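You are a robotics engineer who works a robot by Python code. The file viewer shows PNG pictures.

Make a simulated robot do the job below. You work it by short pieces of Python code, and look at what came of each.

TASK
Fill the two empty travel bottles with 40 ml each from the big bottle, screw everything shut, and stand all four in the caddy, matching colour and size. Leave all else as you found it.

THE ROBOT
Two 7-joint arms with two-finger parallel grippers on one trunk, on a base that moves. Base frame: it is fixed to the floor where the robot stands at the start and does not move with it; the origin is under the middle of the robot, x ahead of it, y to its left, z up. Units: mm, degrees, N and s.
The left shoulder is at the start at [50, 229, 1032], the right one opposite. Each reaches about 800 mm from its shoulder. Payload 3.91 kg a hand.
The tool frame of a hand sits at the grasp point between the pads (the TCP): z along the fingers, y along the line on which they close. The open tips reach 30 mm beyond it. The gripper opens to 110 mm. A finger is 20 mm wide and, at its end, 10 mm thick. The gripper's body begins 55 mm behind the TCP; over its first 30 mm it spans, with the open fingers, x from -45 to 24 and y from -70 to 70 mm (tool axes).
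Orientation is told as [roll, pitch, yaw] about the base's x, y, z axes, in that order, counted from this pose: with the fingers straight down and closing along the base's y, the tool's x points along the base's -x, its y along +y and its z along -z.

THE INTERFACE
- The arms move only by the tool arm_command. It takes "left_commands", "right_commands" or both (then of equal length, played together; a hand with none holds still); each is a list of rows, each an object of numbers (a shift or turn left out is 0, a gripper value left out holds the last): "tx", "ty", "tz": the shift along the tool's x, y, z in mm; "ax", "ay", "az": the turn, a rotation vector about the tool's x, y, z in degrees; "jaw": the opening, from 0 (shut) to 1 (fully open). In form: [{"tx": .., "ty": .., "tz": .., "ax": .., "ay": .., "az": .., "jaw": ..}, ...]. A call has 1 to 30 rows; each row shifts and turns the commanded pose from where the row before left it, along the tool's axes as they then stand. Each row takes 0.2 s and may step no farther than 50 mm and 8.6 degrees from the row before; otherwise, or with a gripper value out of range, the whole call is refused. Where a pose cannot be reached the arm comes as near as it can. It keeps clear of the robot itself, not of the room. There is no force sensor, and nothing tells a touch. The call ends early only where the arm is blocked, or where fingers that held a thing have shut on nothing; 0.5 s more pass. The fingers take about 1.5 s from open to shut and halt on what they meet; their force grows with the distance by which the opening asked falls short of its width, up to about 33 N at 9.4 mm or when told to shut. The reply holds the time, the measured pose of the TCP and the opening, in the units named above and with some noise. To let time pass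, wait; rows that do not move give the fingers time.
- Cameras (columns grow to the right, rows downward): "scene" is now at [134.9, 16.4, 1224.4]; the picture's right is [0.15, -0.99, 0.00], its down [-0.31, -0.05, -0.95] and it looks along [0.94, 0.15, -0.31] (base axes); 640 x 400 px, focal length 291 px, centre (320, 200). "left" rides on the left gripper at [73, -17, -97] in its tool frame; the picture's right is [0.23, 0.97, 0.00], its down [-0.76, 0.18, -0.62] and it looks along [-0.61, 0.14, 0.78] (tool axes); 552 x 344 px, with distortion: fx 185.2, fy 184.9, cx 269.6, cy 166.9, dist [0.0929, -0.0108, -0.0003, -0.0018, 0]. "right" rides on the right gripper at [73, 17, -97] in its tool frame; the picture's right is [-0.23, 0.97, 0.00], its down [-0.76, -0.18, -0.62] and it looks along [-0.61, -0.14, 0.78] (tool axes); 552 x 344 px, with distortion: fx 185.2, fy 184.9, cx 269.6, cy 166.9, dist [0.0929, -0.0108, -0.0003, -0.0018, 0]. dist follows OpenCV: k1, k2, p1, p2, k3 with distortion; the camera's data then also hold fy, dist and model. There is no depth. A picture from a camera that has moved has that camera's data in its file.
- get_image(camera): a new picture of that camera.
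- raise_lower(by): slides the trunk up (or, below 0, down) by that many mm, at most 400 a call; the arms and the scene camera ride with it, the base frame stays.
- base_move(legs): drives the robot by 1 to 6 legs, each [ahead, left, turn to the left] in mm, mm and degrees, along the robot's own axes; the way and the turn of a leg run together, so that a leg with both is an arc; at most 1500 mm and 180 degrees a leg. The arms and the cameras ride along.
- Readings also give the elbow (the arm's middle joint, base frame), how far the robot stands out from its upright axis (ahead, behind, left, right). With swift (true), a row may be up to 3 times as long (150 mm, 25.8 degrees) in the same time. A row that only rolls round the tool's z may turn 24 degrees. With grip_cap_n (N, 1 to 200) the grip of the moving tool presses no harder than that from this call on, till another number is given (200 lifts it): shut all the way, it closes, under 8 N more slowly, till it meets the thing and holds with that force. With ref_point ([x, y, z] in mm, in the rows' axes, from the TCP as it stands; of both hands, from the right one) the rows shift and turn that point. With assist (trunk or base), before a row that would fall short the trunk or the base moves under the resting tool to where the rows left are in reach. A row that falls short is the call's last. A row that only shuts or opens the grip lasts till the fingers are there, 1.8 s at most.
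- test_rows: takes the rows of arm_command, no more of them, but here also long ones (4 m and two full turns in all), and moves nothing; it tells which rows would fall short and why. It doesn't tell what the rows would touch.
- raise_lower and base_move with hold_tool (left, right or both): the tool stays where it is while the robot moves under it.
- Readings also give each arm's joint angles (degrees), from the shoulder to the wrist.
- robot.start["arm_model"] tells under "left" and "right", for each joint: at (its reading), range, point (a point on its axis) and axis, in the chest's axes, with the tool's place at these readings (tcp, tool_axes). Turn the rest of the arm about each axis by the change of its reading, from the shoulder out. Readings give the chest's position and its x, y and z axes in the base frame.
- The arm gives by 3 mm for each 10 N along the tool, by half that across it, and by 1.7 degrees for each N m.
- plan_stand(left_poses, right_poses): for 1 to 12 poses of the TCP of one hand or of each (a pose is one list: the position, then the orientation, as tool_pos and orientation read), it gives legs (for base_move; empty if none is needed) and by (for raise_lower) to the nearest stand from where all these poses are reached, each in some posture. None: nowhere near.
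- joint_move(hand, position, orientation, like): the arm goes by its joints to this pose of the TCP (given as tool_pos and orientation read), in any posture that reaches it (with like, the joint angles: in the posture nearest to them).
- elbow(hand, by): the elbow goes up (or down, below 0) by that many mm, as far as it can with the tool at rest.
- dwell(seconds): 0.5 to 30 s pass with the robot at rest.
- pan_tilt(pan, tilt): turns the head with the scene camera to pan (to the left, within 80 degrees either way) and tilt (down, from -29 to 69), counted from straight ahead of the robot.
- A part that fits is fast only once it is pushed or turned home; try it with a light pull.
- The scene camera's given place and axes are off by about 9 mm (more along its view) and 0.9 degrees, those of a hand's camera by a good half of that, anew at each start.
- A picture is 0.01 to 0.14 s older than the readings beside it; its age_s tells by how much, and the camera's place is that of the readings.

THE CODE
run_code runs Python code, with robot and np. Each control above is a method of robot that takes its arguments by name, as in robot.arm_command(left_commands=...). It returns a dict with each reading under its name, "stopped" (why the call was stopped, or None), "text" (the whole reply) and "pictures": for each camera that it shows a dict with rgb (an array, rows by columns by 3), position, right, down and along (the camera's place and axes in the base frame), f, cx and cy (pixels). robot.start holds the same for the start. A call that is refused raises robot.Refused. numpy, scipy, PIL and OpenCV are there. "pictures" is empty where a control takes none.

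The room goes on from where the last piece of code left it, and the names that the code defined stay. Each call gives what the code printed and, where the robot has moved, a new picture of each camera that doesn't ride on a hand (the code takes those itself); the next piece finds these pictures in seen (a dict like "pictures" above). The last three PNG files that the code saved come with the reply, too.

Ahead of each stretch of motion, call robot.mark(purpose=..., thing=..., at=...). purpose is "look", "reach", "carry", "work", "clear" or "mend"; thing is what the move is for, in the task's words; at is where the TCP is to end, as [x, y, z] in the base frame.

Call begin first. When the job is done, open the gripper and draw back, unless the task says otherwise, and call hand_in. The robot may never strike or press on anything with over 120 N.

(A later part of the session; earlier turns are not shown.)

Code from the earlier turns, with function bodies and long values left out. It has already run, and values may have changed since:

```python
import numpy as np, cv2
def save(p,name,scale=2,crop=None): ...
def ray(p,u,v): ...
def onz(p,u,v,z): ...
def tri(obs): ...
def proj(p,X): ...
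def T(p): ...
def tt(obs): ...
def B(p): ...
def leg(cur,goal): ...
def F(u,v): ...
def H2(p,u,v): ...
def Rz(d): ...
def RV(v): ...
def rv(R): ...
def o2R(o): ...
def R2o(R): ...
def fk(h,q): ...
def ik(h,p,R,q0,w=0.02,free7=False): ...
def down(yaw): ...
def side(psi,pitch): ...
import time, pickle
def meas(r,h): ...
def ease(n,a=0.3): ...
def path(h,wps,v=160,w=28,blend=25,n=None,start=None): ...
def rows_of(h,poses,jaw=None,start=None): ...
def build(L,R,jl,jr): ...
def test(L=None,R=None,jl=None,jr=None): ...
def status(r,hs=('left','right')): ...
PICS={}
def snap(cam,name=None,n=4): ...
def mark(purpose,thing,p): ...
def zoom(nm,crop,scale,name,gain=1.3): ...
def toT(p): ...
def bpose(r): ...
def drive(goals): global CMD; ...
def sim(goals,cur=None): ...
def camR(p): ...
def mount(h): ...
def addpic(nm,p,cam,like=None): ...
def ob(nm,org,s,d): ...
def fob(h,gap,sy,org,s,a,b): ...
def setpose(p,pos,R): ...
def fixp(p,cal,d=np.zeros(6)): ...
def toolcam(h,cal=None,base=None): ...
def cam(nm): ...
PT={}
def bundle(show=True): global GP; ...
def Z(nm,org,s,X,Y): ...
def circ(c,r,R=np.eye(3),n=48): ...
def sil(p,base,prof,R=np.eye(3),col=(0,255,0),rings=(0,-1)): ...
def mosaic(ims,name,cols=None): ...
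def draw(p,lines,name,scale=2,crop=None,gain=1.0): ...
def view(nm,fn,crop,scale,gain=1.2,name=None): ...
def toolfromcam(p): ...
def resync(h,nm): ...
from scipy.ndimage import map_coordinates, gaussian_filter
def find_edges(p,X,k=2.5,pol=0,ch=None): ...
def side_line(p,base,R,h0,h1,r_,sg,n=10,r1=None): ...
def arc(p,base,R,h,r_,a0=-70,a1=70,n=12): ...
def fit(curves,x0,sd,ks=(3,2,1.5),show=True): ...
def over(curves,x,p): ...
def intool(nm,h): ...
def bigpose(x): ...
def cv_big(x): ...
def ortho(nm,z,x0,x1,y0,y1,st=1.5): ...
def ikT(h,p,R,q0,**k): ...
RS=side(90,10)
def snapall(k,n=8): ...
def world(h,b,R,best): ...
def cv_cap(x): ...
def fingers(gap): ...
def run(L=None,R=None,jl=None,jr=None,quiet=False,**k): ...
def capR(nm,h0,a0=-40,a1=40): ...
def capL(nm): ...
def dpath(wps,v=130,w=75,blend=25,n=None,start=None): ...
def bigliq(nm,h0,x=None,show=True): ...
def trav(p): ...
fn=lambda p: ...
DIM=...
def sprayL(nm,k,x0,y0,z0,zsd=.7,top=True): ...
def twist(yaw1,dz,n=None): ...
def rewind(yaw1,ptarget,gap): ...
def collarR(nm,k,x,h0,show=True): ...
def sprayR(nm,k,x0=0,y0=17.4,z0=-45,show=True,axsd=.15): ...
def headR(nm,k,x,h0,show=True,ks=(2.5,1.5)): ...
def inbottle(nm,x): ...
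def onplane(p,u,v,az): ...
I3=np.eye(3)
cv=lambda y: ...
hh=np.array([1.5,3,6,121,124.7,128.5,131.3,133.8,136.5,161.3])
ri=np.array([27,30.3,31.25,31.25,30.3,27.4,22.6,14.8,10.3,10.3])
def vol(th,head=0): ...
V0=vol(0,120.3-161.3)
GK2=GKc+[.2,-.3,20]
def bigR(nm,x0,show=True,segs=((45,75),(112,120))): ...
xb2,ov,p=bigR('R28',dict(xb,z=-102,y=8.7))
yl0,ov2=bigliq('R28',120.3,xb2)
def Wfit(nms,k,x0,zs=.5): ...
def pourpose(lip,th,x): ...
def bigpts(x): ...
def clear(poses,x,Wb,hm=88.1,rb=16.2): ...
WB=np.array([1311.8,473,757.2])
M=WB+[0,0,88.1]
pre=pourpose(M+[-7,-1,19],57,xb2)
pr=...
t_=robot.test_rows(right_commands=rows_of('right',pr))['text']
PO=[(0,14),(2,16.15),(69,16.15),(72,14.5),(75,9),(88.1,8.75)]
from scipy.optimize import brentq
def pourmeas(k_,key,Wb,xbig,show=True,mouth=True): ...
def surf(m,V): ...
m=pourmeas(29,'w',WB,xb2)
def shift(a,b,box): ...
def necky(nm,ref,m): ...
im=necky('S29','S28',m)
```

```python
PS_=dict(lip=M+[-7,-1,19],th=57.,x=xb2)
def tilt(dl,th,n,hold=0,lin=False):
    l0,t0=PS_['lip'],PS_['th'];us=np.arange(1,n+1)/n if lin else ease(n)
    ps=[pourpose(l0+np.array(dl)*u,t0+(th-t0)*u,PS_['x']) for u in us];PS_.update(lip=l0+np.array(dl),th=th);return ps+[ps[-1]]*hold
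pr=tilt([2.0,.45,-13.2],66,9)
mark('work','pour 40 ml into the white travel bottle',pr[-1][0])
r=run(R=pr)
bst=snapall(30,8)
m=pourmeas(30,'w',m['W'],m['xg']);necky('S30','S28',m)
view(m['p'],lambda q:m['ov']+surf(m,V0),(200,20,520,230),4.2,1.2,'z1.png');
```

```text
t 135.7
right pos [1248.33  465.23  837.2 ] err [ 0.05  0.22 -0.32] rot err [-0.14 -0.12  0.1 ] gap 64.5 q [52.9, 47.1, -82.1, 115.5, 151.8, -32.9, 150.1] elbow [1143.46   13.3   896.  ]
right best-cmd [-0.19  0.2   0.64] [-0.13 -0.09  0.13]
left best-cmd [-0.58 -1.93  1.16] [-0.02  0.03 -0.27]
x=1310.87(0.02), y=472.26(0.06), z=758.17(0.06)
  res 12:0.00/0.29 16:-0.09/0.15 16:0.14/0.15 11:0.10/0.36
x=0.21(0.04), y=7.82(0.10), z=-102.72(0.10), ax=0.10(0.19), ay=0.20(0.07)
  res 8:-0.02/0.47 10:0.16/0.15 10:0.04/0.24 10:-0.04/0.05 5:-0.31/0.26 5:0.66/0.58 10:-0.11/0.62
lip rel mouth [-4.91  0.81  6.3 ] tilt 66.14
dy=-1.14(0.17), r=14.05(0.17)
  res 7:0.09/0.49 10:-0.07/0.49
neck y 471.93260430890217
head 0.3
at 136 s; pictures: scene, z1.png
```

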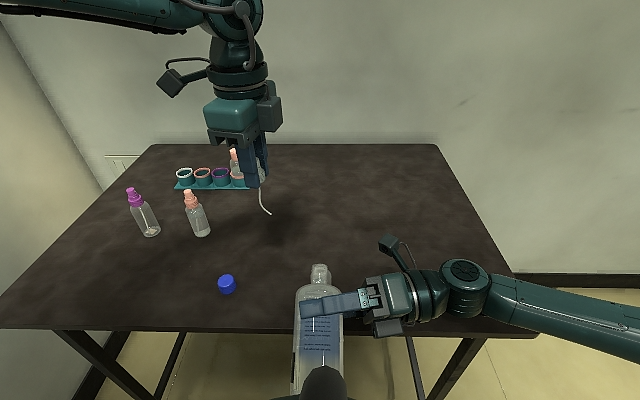

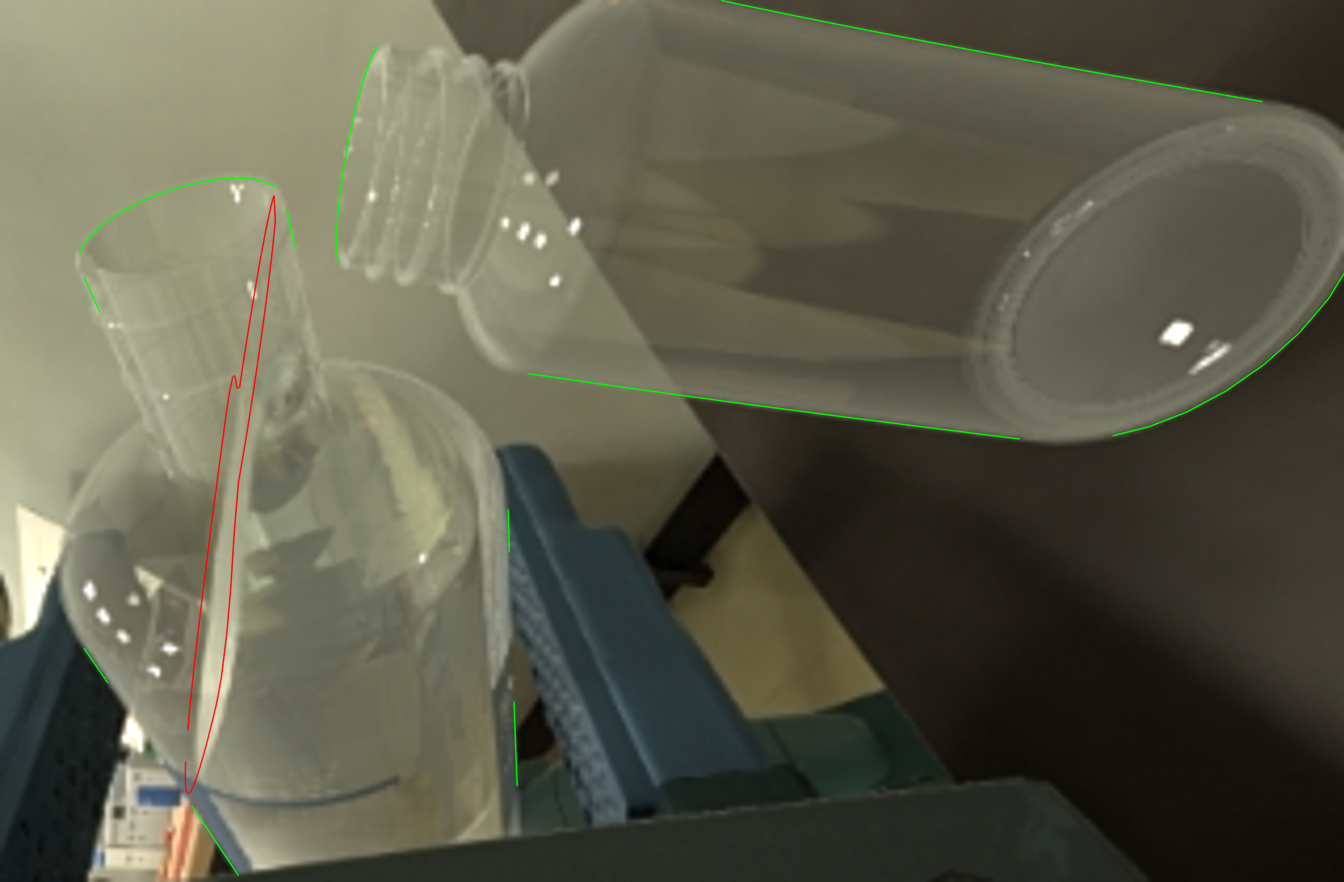

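```python
def burst(n=3,dt=0):
    out=[]
    for i in range(n):
        t0=time.time();out.append(snap('right',None,1));time.sleep(dt)
    return out
r=run(R=tilt([.5,-.5,-1.3],70,7))
bs=burst(3)
mosaic([draw(b,[],None,3.3,(200,0,552,135),1.3) for b in bs],'z1.png',1);print([b['age_s'] for b in bs])
```

```text
t 138.0
right pos [1248.29  463.74  840.4 ] err [ 0.31 -0.77  0.06] rot err [-0.13  0.26  0.14] gap 64.5 q [53.1, 47.4, -82.2, 115.3, 153.5, -33.5, 152.9] elbow [1144.06   14.02  900.2 ]
[0.078, 0.095, 0.081]
at 138 s; pictures: scene, z1.png
```

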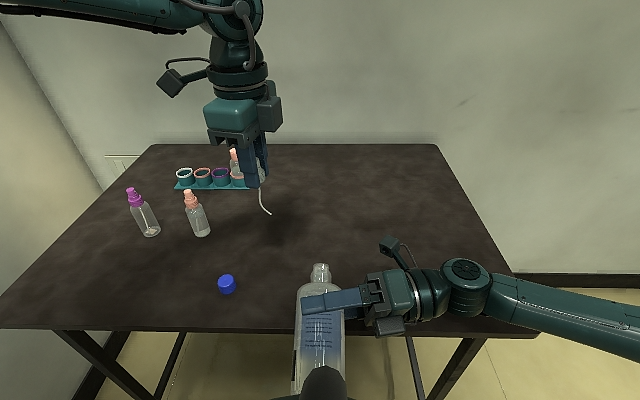

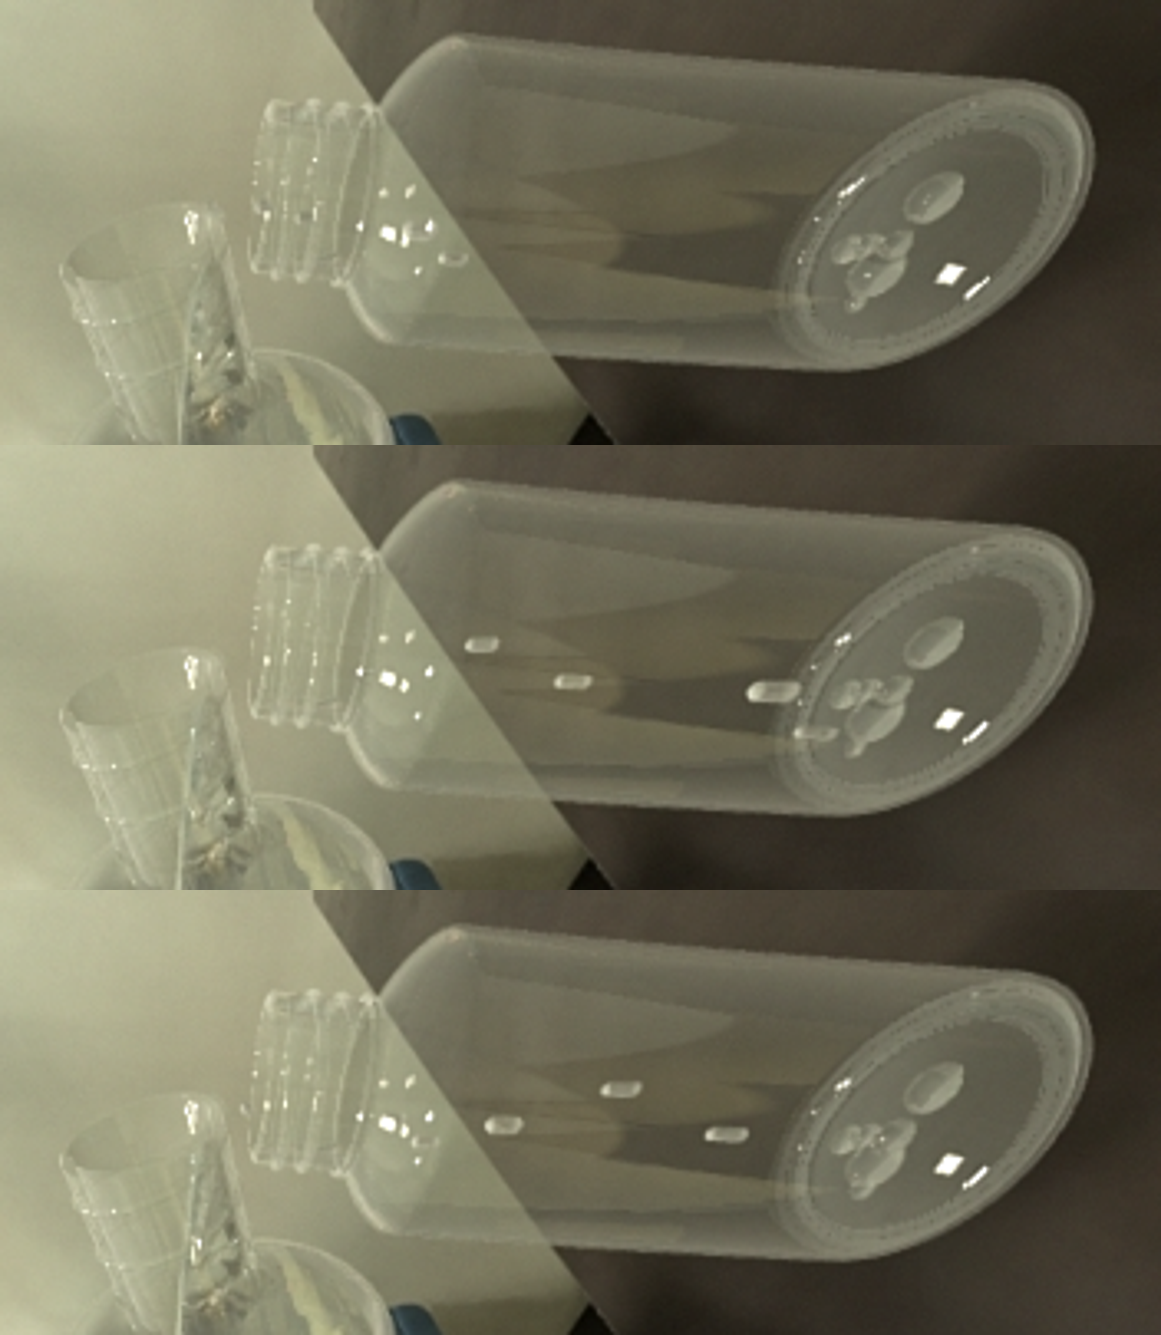

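```python
r=run(R=tilt([.7,0,-.6],72.2,8,lin=True),quiet=True)
b1=snap('right','R31',1)
def level_rings(Wm,hs,r_=15.5): return [(circ(Wm+[0,0,h],r_),(255,0,0)) for h in hs]
draw(b1,[],'z1.png',3.8,(200,0,552,135),1.3);
```

```text
at 142 s; pictures: scene, z1.png
```

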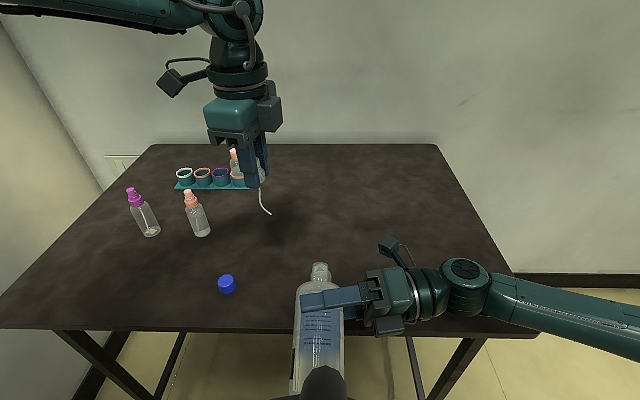

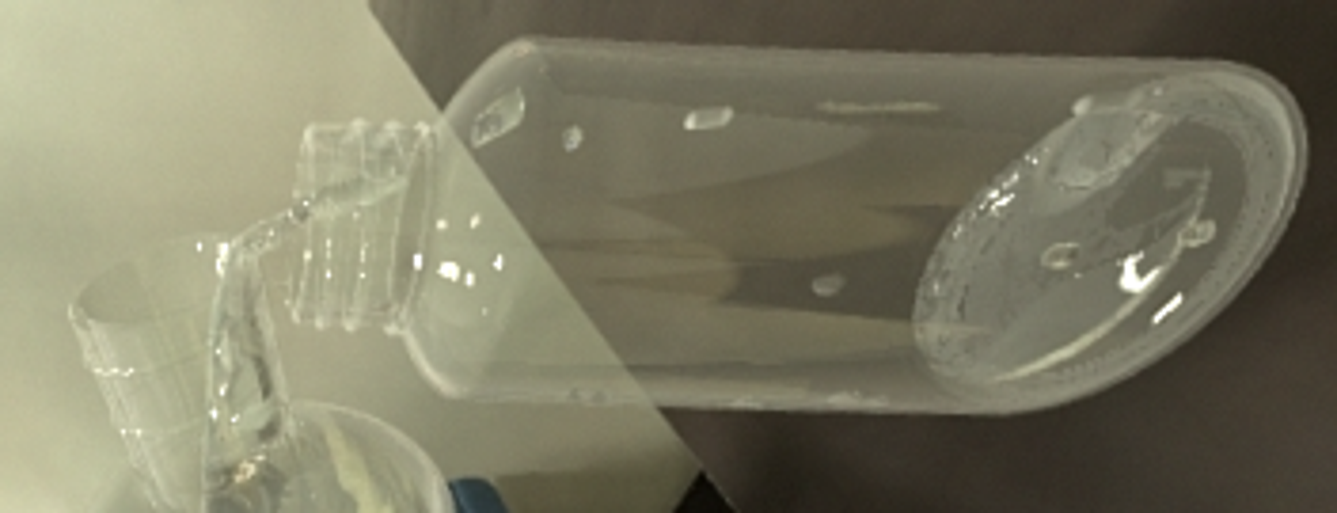

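```python
def unwrap(p,Wm,r_=15.5,h0=0,h1=75,sc=10):
    o=p['position']-Wm;az=np.arctan2(o[1],o[0]);a=az+np.radians(np.r_[np.arange(-70,70.1,.5),np.arange(100,260.1,.8)]);hs=np.arange(h1,h0,-1/sc)
    H,A=np.meshgrid(hs,a,indexing='ij');uv=proj(p,Wm+np.stack([r_*np.cos(A).ravel(),r_*np.sin(A).ravel(),H.ravel()],1))
    im=np.stack([map_coordinates(p['rgbf'][...,c],[uv[:,1],uv[:,0]],order=1).reshape(H.shape) for c in range(3)],-1)
    im=np.ascontiguousarray(np.clip((im-30)*2,0,255).astype(np.uint8))
    for h in range(h0,h1,5):
        y=int((h1-h)*sc)
        for x0 in (0,270,465): cv2.line(im,(x0,y),(x0+18,y),(255,0,0),1)
        cv2.putText(im,str(h),(22,y+4),0,.45,(255,255,0),1)
    return im
r=run(R=tilt([-.5,0,0],73.6,10,lin=True),quiet=True)
b1=snap('right','R32',1);print(r['t'])
m=pourmeas(32,'w',m['W'],m['xg'],show=False)
mosaic([draw(b1,[],None,2.5,(200,0,552,135),1.3),unwrap(m['p'],m['W'])],'z1.png')
```

```text
146.8
lip rel mouth [-4.25  0.04  4.27] tilt 73.92
at 147 s; pictures: scene, z1.png
```

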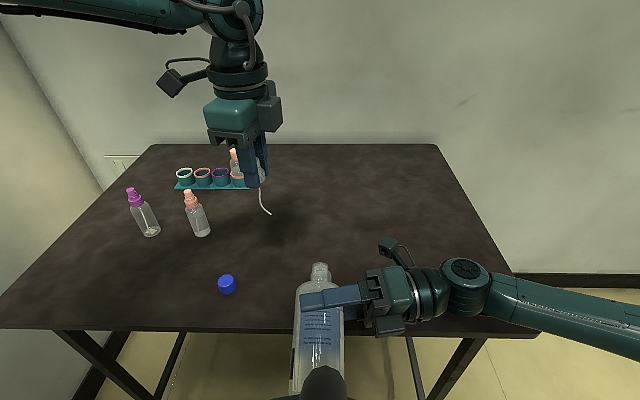

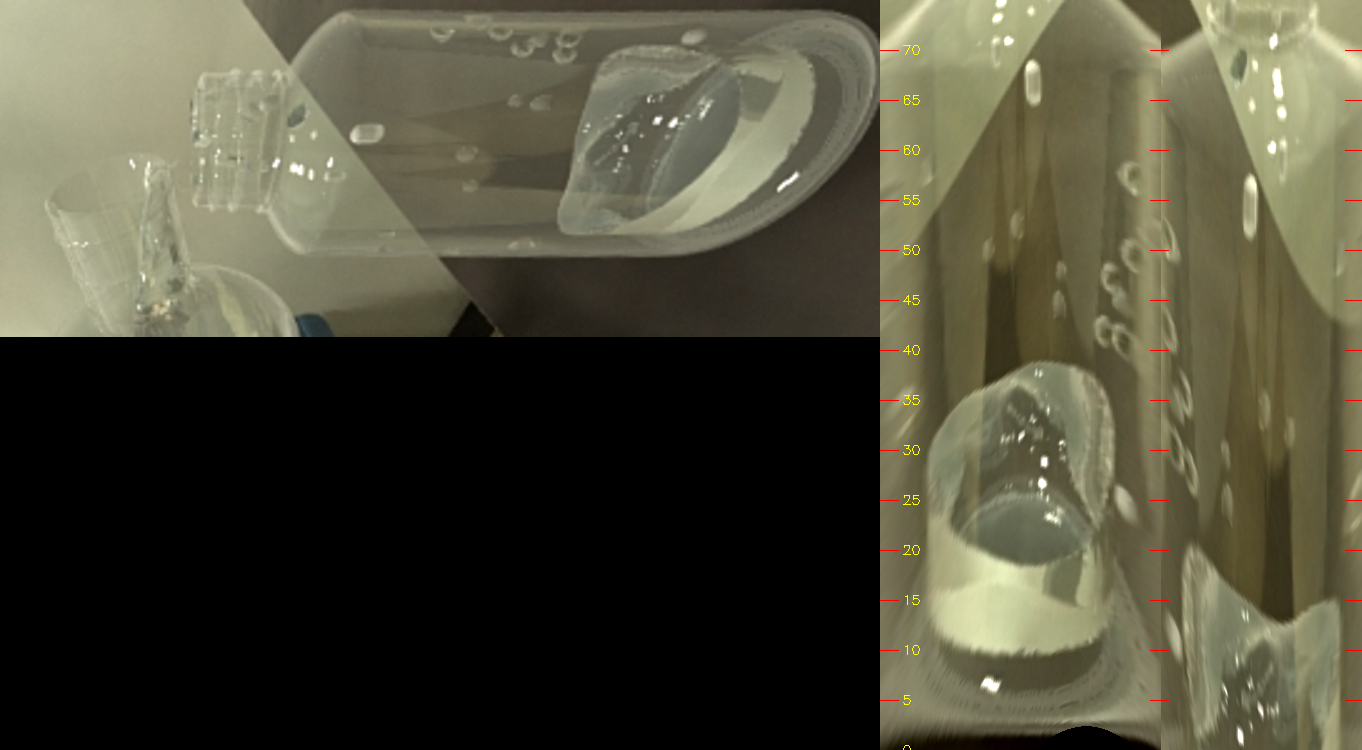

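```python
def sideview(m,x0=-120,x1=25,z0=-25,z1=25,sc=9,y=0):
    xs=np.arange(x0,x1,1/sc);zs=np.arange(z1,z0,-1/sc);Zz,X=np.meshgrid(zs,xs,indexing='ij');lip=m['b']+m['R']@[10.3,0,161.3]
    uv=proj(m['p'],lip+np.stack([X.ravel(),y+0*X.ravel(),Zz.ravel()],1))
    im=np.stack([map_coordinates(m['p']['rgbf'][...,c],[uv[:,1],uv[:,0]],order=3).reshape(X.shape) for c in range(3)],-1)
    im=np.ascontiguousarray(np.clip((im-30)*1.8,0,255).astype(np.uint8))
    for h in range(-10,11,5):
        yy=int((z1-h)*sc)
        for xx in range(0,im.shape[1],180): cv2.line(im,(xx,yy),(xx+14,yy),(255,0,0),1)
        cv2.putText(im,str(h),(22,yy+4),0,.45,(255,255,0),1)
    return im
print(m['p']['position']-m['lip'])
mosaic([sideview(m),view(m['p'],lambda q:surf(m,V0-18),(200,20,400,230),3.5,1.2)],'z1.png',1)
```

```text
[ 31.77 -84.8    4.18]
head 4.6
at 147 s; pictures: z1.png
```

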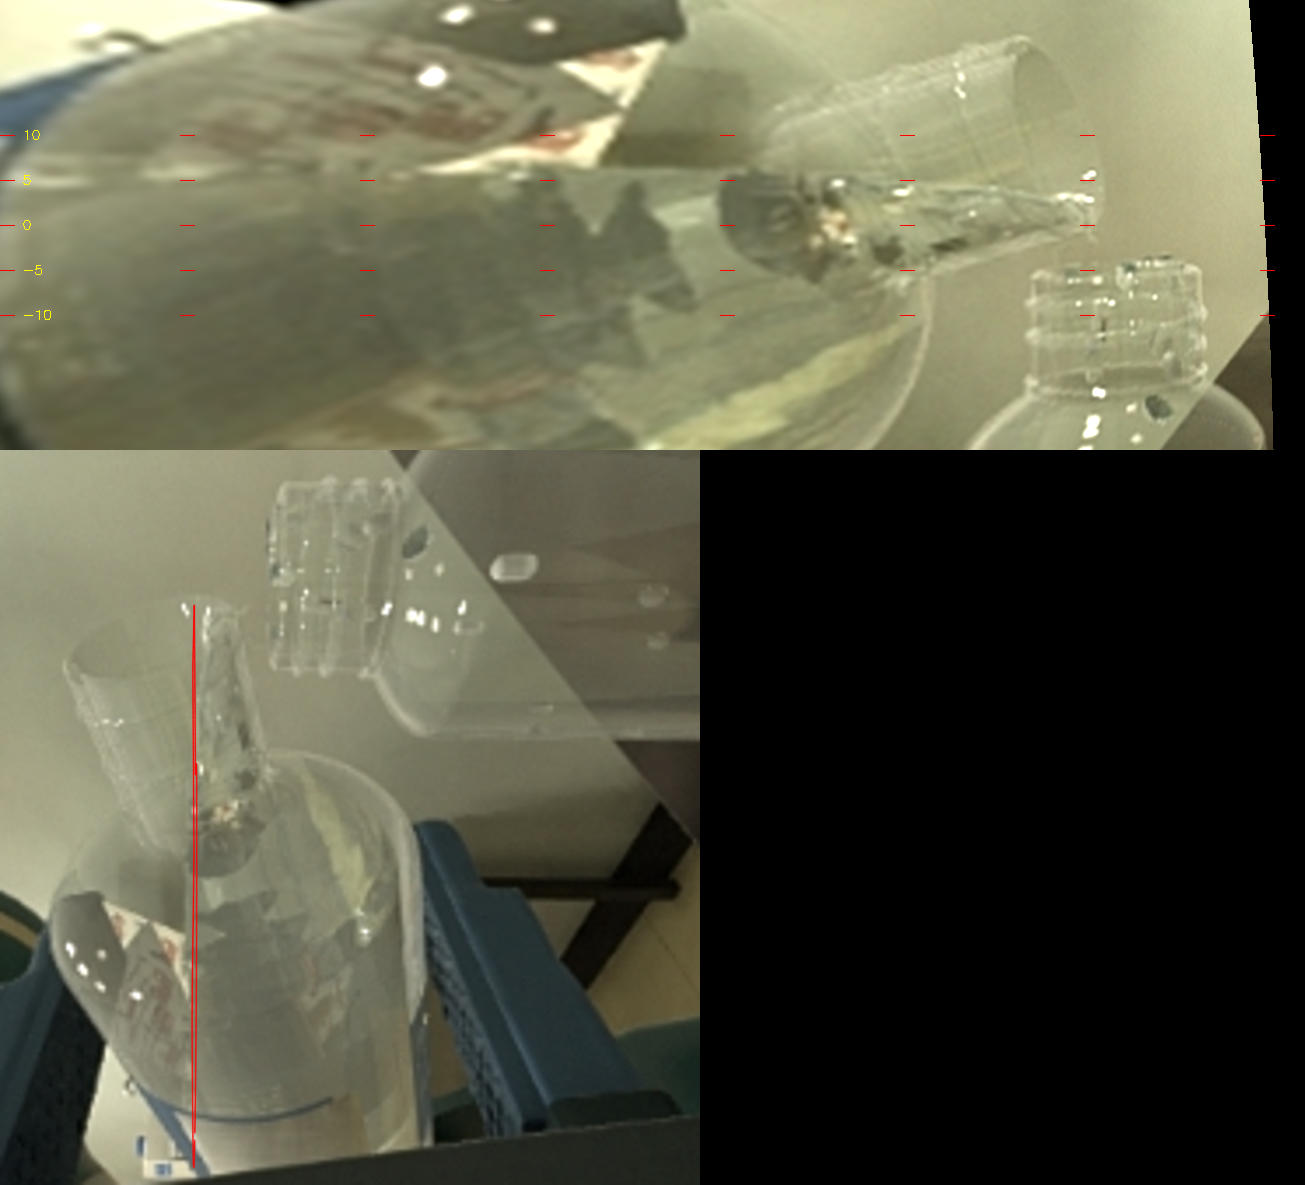

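```python
r=run(R=tilt([-.2,0,-.3],74.8,12,lin=True),quiet=True)
b1=snap('right','R33',1);print(r['t'])
m=pourmeas(33,'w',m['W'],m['xg'],show=False)
def pourview(m):
    print('poured by head',{h:round(float(V0-3.3-vol(m['th'],h)),1) for h in (3,4,5,6,7)})
    a=np.vstack([np.pad(draw(m['p'],[],None,2.5,(200,0,552,135),1.3),((0,0),(0,0),(0,0))),sideview(m,x0=-72.75,x1=25.02,z0=-20,z1=22)[:,:880]])
    mosaic([a,unwrap(m['p'],m['W'])],'z1.png')
pourview(m)
```

```text
152.1
lip rel mouth [-3.12 -0.77  5.69] tilt 75.12
poured by head {3: 33.3, 4: 27.1, 5: 21.0, 6: 15.3, 7: 9.7}
at 152 s; pictures: scene, z1.png
```

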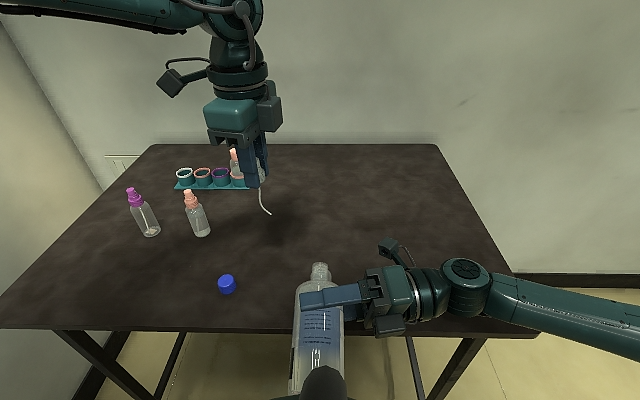

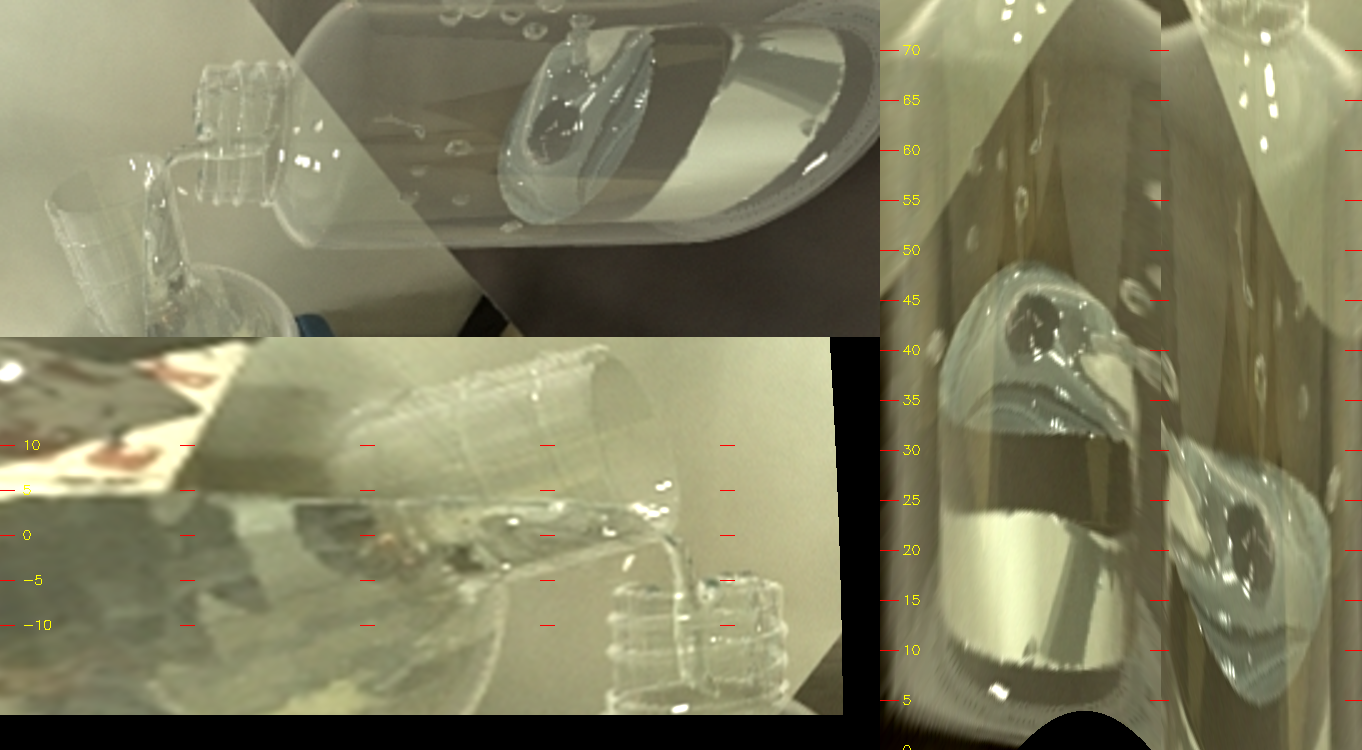

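```python
snap('left','L33',1);snap('right','R34',1)
m=pourmeas(34,'w',m['W'],m['xg'],show=False);pourview(m)
mosaic([view('L30',None,(175,100,265,190),7,1.6),view('L33',None,(175,100,265,190),7,1.6)],'z2.png')
```

```text
lip rel mouth [-3.84 -1.66  5.73] tilt 75.23
poured by head {3: 34.3, 4: 27.9, 5: 21.9, 6: 16.0, 7: 10.5}
at 155 s; pictures: z1.png, z2.png
```

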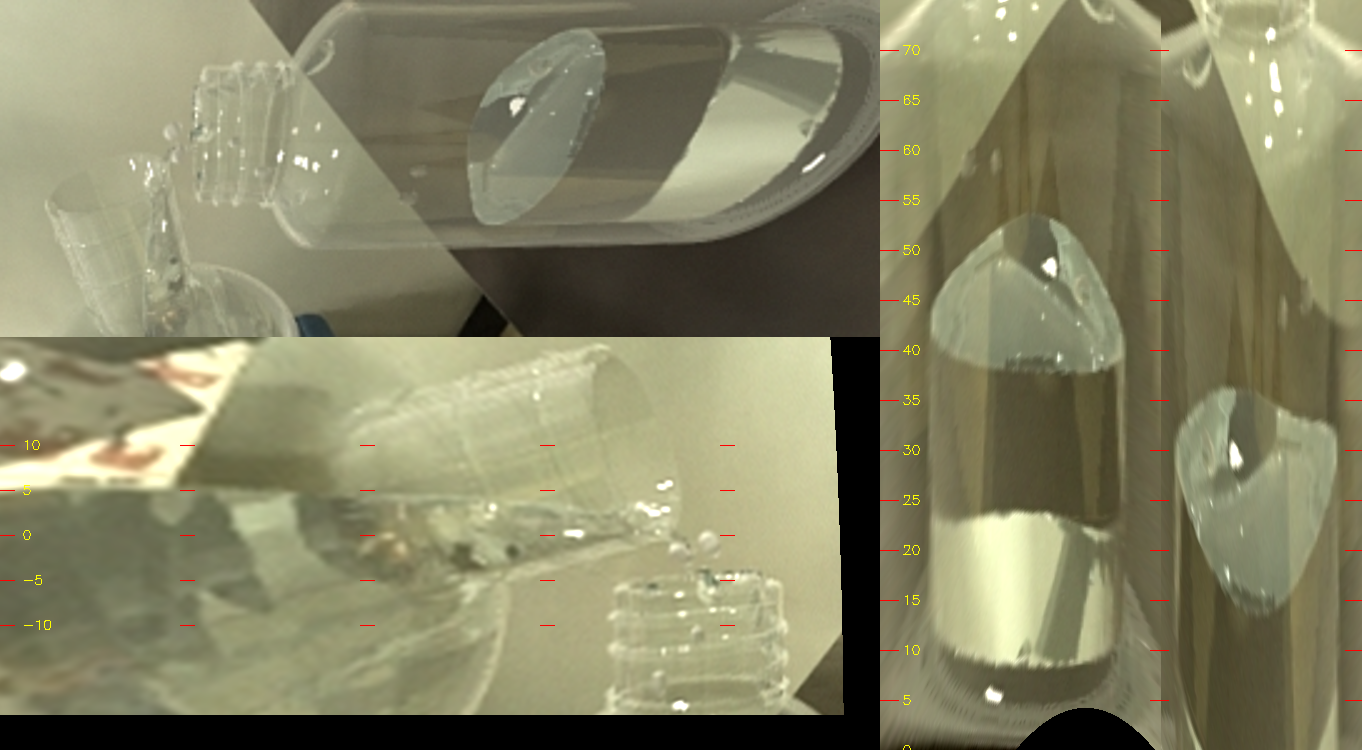

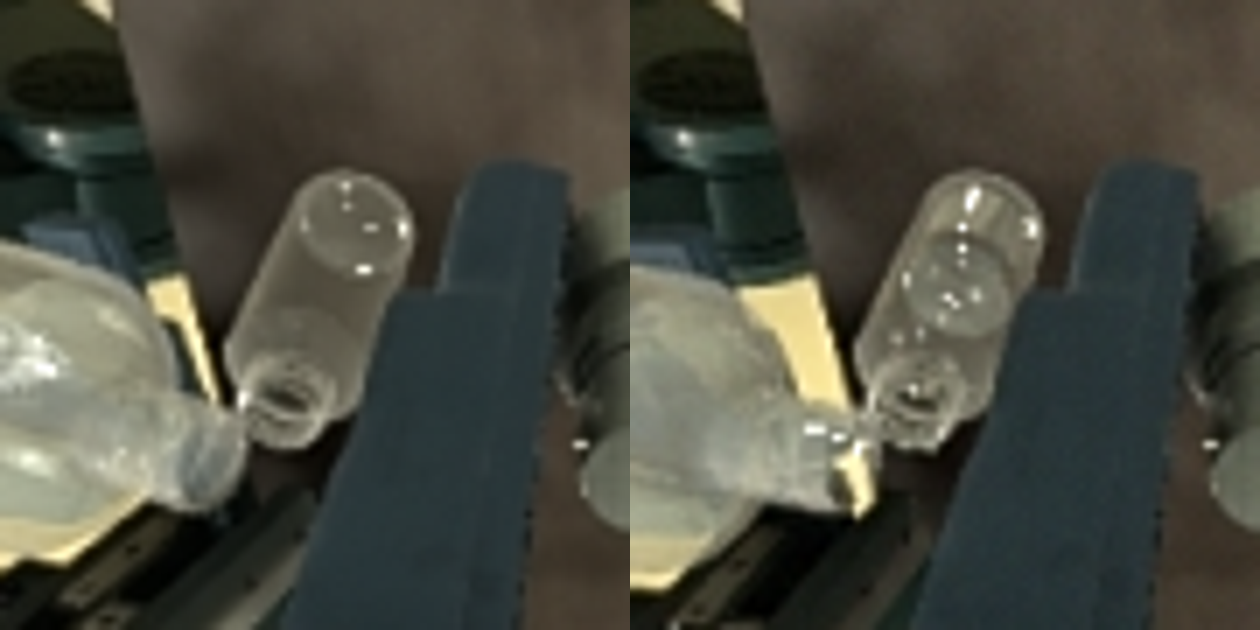

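```python
def fitbottle(nm,x0,rb,hs=(6,66),top=None):
    p=cam(nm)
    def cv(x):
        b=np.array([x['x'],x['y'],x['z']])
        return [(p,arc(p,b,I3,1.5,rb-.6,-55,55),0,1)]+[(p,side_line(p,b,I3,*hs,rb,s,n=16),0,1) for s in (1,-1)]
    x=fit(cv,dict(x=x0[0],y=x0[1],z=757.3),dict(x=1,y=1,z=1.5));return np.array([x['x'],x['y'],x['z']])
ims=[]
for nm,crop,s in (('R28',(268,48,308,108),11),('R2',(232,115,272,160),11)):
    b=fitbottle(nm,PT['pt'],16.15);p=cam(nm)
    cv=lambda y:[(p,arc(p,b,I3,y['h'],y['r'],-70,70),0,1),(p,arc(p,b,I3,y['h'],y['r'],110,250),0,1)]
    y=fit(cv,dict(h=55,r=15),dict(h=10,r=2),ks=(3,2,1.2));ims+=[view(p,None,crop,s,1.3),view(p,lambda q:over(cv,y,p),crop,s,1.3)]
dtb=[PT['dt'][0],PT['dt'][1],759.5]
ims+=[view('R10',lambda q:sil(q,dtb,[(0,18.5),(42,18.5),(60,18.5)],rings=(1,)),(388,0,458,75),7,1.3)]
mosaic(ims,'z1.png',3)
```

```text
x=1468.00(0.14), y=729.04(2.14), z=760.41(1.25)
  res 12:0.01/0.10 16:-0.18/0.14 16:0.19/0.11
h=52.13(0.15), r=13.88(0.25)
  res 12:0.07/0.35 10:0.05/0.19
x=1469.15(0.40), y=729.63(1.33), z=757.89(1.24)
  res 12:0.01/0.09 16:-0.22/0.17 16:0.19/0.06
h=57.10(0.31), r=18.85(0.31)
  res 11:0.02/0.40 9:-0.13/0.41
at 155 s; pictures: z1.png
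```

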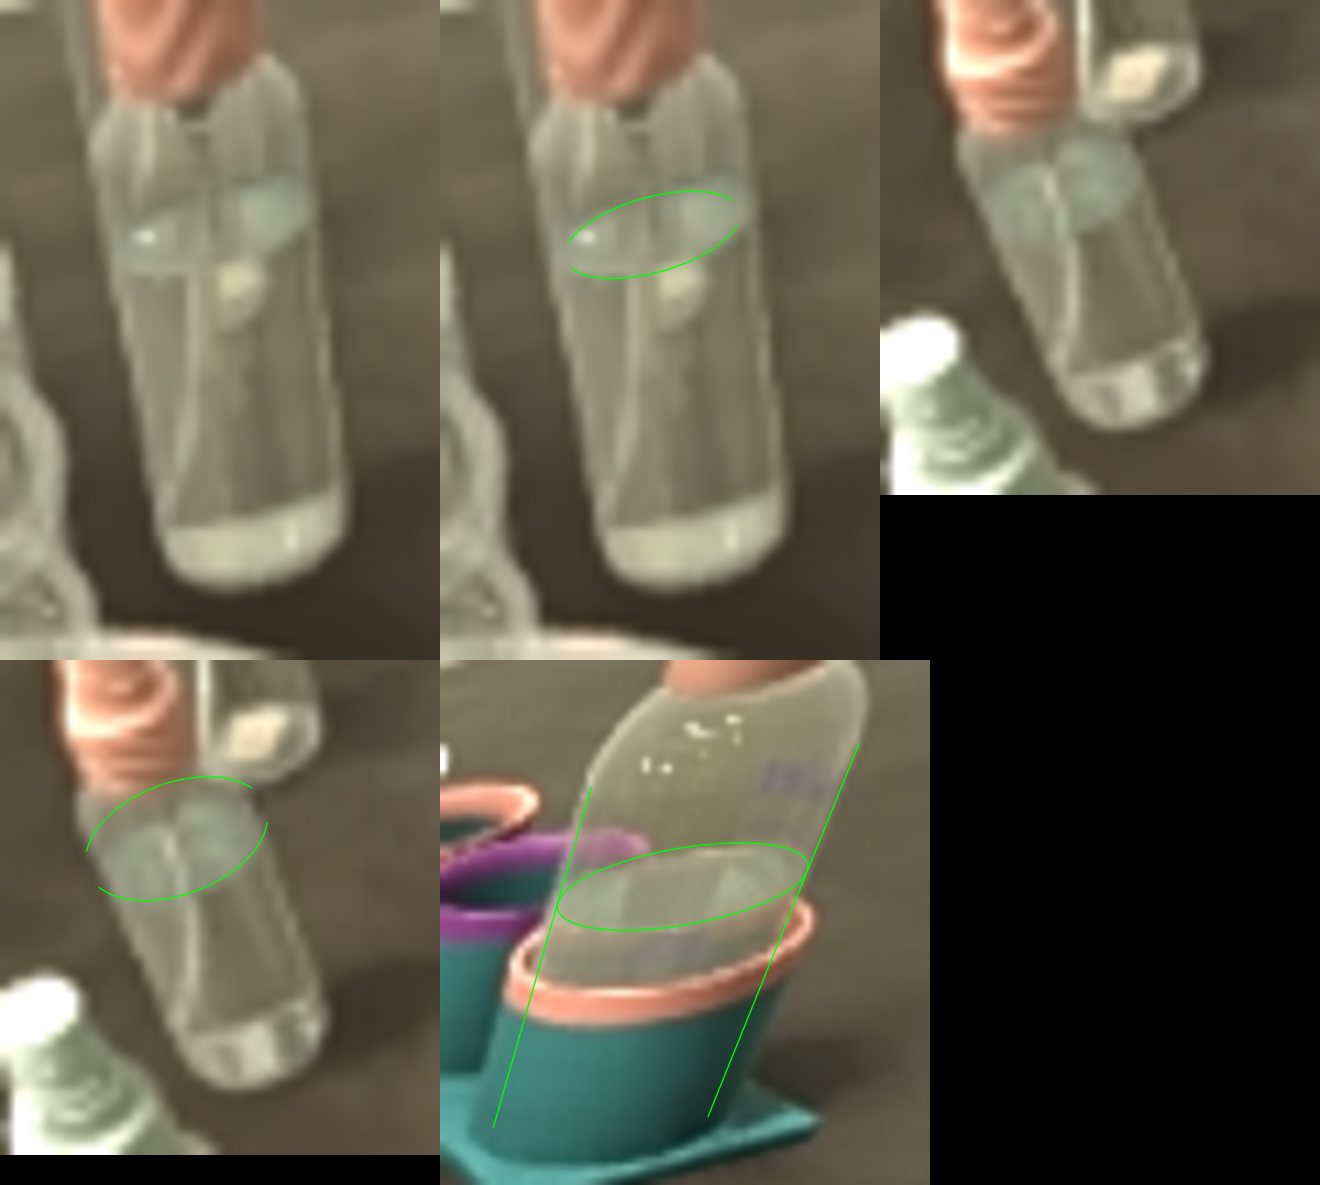

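```python
r=run(R=tilt([-.3,1.3,-1.2],75.5,8,lin=True),quiet=True)
b1=snap('right','R35',1);print(r['t'])
m=pourmeas(35,'w',m['W'],m['xg'],show=False);pourview(m)
```

```text
158.7
lip rel mouth [-4.54  0.93  3.76] tilt 75.79
poured by head {3: 39.3, 4: 32.7, 5: 26.3, 6: 20.2, 7: 14.3}
at 159 s; pictures: scene, z1.png
```

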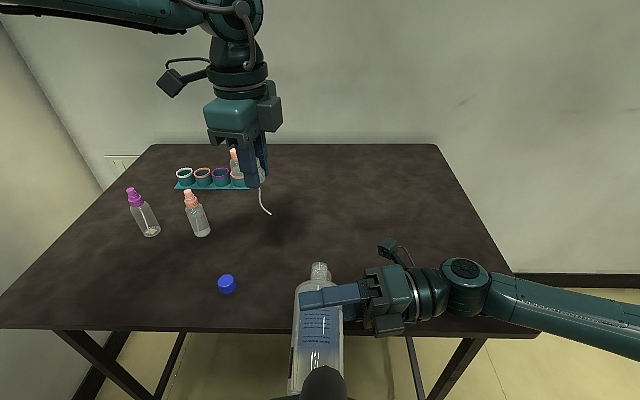

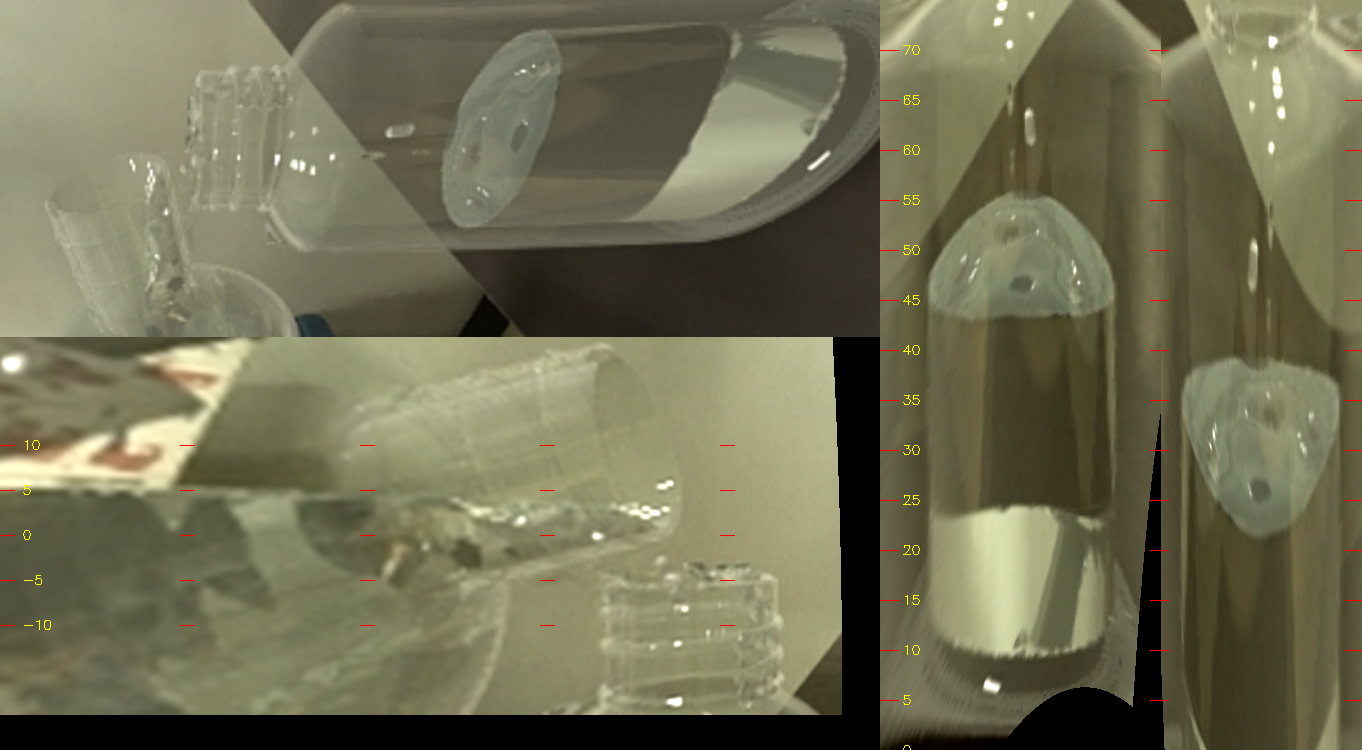

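```python
r=run(R=tilt([.6,-.4,0],76.8,8,lin=True),quiet=True)
b1=snap('right','R36',1);print(r['t'])
m=pourmeas(36,'w',m['W'],m['xg'],show=False);pourview(m)
```

```text
162.9
lip rel mouth [-3.73 -0.22  3.37] tilt 77.02
poured by head {3: 51.7, 4: 44.4, 5: 37.4, 6: 30.6, 7: 24.0}
at 163 s; pictures: scene, z1.png
```

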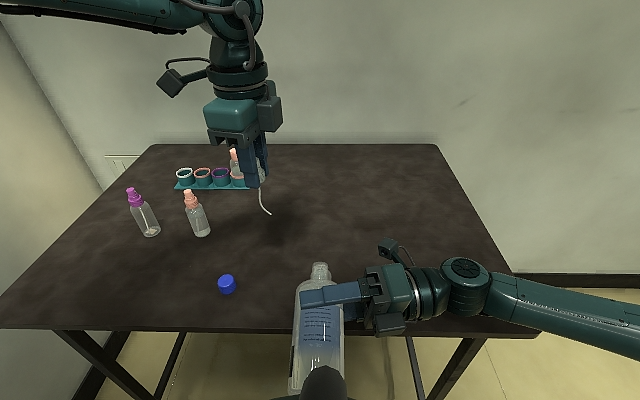

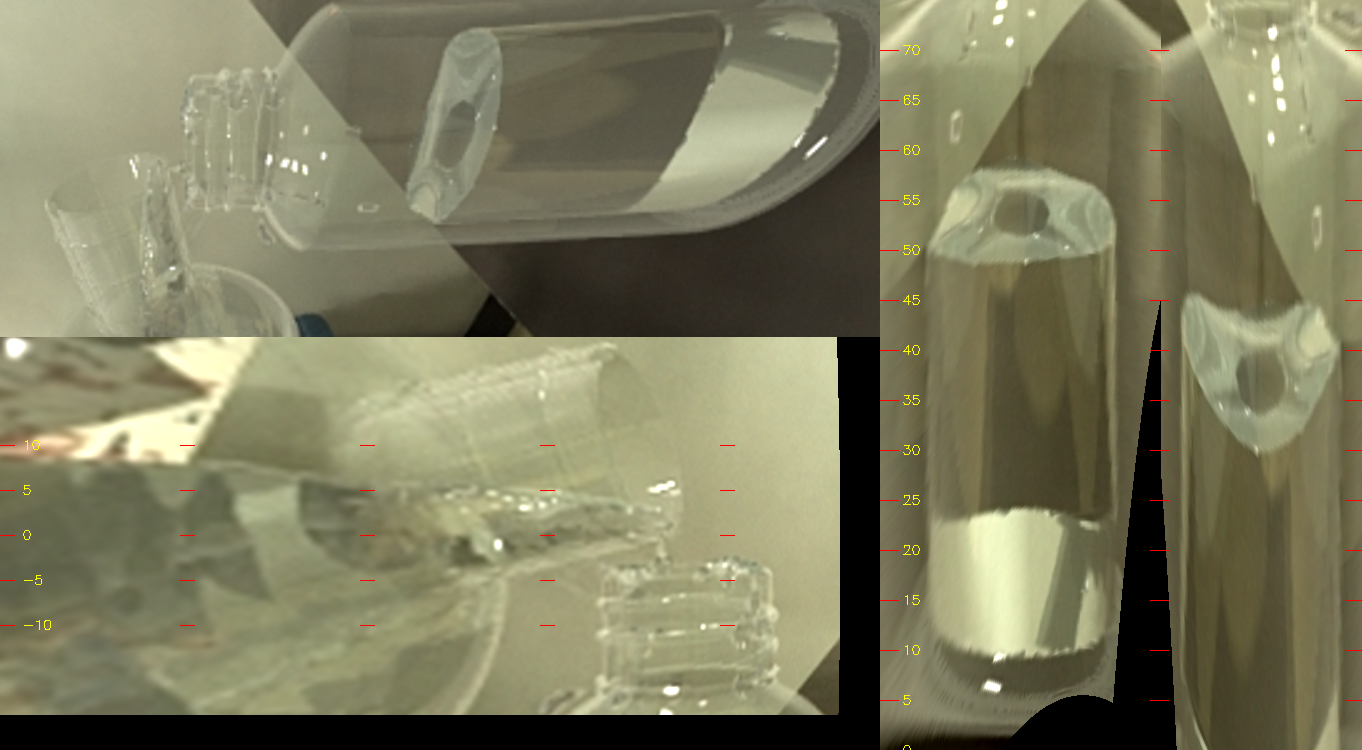

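```python
r=run(R=tilt([0,0,3.5],66,8,hold=3),quiet=True)
b1=snap('right','R37',1);print(r['t'])
m=pourmeas(37,'w',m['W'],m['xg'],show=False);pourview(m)
```

```text
167.6
lip rel mouth [-4.21 -0.23  6.88] tilt 66.22
poured by head {3: -13.1, 4: -16.5, 5: -19.7, 6: -22.8, 7: -25.6}
at 168 s; pictures: scene, z1.png
```

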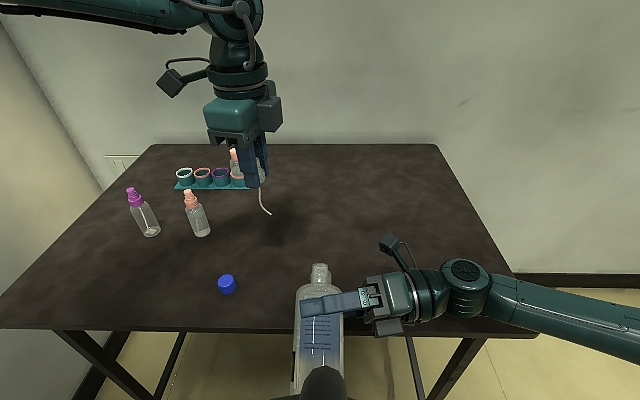

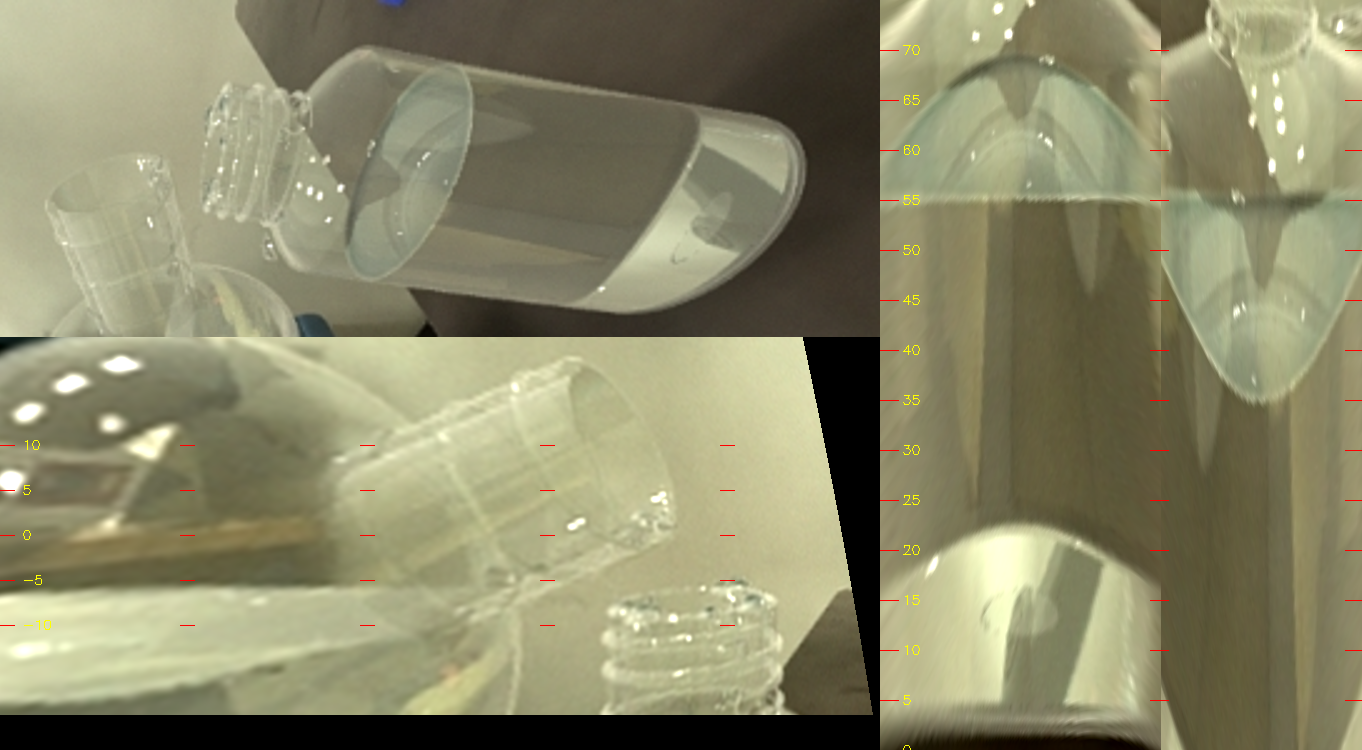

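```python
snap('right','R37b',8);mW=pourmeas('37b','w',m['W'],m['xg'],show=False);WBw=mW['W']
def back_to_K():
    return path('right',[pourpose(PS_['lip']+[-4,-2,13],57,PS_['x']),([1236,436,880],RV([0,38,0])@RS),([1288,385,892],RV([0,12,0])@RS),([1405,385,888],RS),(GK2+[0,-6,20],RS),(GK2+[0,0,.6],RS)],blend=35,n=30)
pr=back_to_K();print(clear(pr,xb2,WB))
mark('carry','big bottle',GK2)
r=run(R=pr)
bst=snapall(38,8)
x,ov,p=bigR('R38',xb2)
yl1,ov2=bigliq('R38',107.6,x)
print('poured',np.pi*31.3**2*(yl0['h']-yl1['h'])/1000)
mosaic([view(p,lambda q:ov+ov2,(150,0,370,240),3,1.2),view('L38',None,(175,100,265,190),7,1.6)],'z1.png')
```

```text
lip rel mouth [-4.31 -0.24  7.03] tilt 66.20
[[ 2.  3.  4.  7. 10. 11. 15. 16. 17. 22. 23. 23. 24. 29. 37. 37. 34. 31.
  32. 42. 56. 62. 62. 63. 66. 69. 68. 66. 66. 65.]
 [18. 18. 19. 20. 22. 23. 28. 36. 46. 55. 56. 47. 35. 28. 26. 28. 29. 29.
  29. 29. 29. 28. 25. 22. 20. 16.  9.  4.  1.  0.]]
t 174.2
right pos [1438.74  460.43  860.1 ] err [-1.16 -0.27  2.4 ] rot err [ 0.1   0.21 -0.12] gap 64.2 q [57.9, 30.1, -65.5, 80.6, 137.1, -49.2, 101.3] elbow [1205.2    86.35  890.  ]
right best-cmd [-0.18 -0.02  2.41] [ 0.09  0.21 -0.11]
left best-cmd [-0.44 -1.89  1.11] [-0.03  0.04 -0.27]
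x=0.01(0.04), y=8.18(0.10), z=-102.24(0.06), ax=0.63(0.17), ay=0.34(0.07)
  res 8:0.01/0.71 10:-0.04/0.10 10:0.10/0.07 10:-0.16/0.08 5:-0.03/0.21 4:0.61/0.04 14:-0.00/0.18
h=107.00(0.11), r=31.40(0.06)
  res 19:-0.06/0.43 8:-0.60/0.46 8:0.62/0.28
poured 42.193051542658225
at 174 s; pictures: scene, z1.png
```

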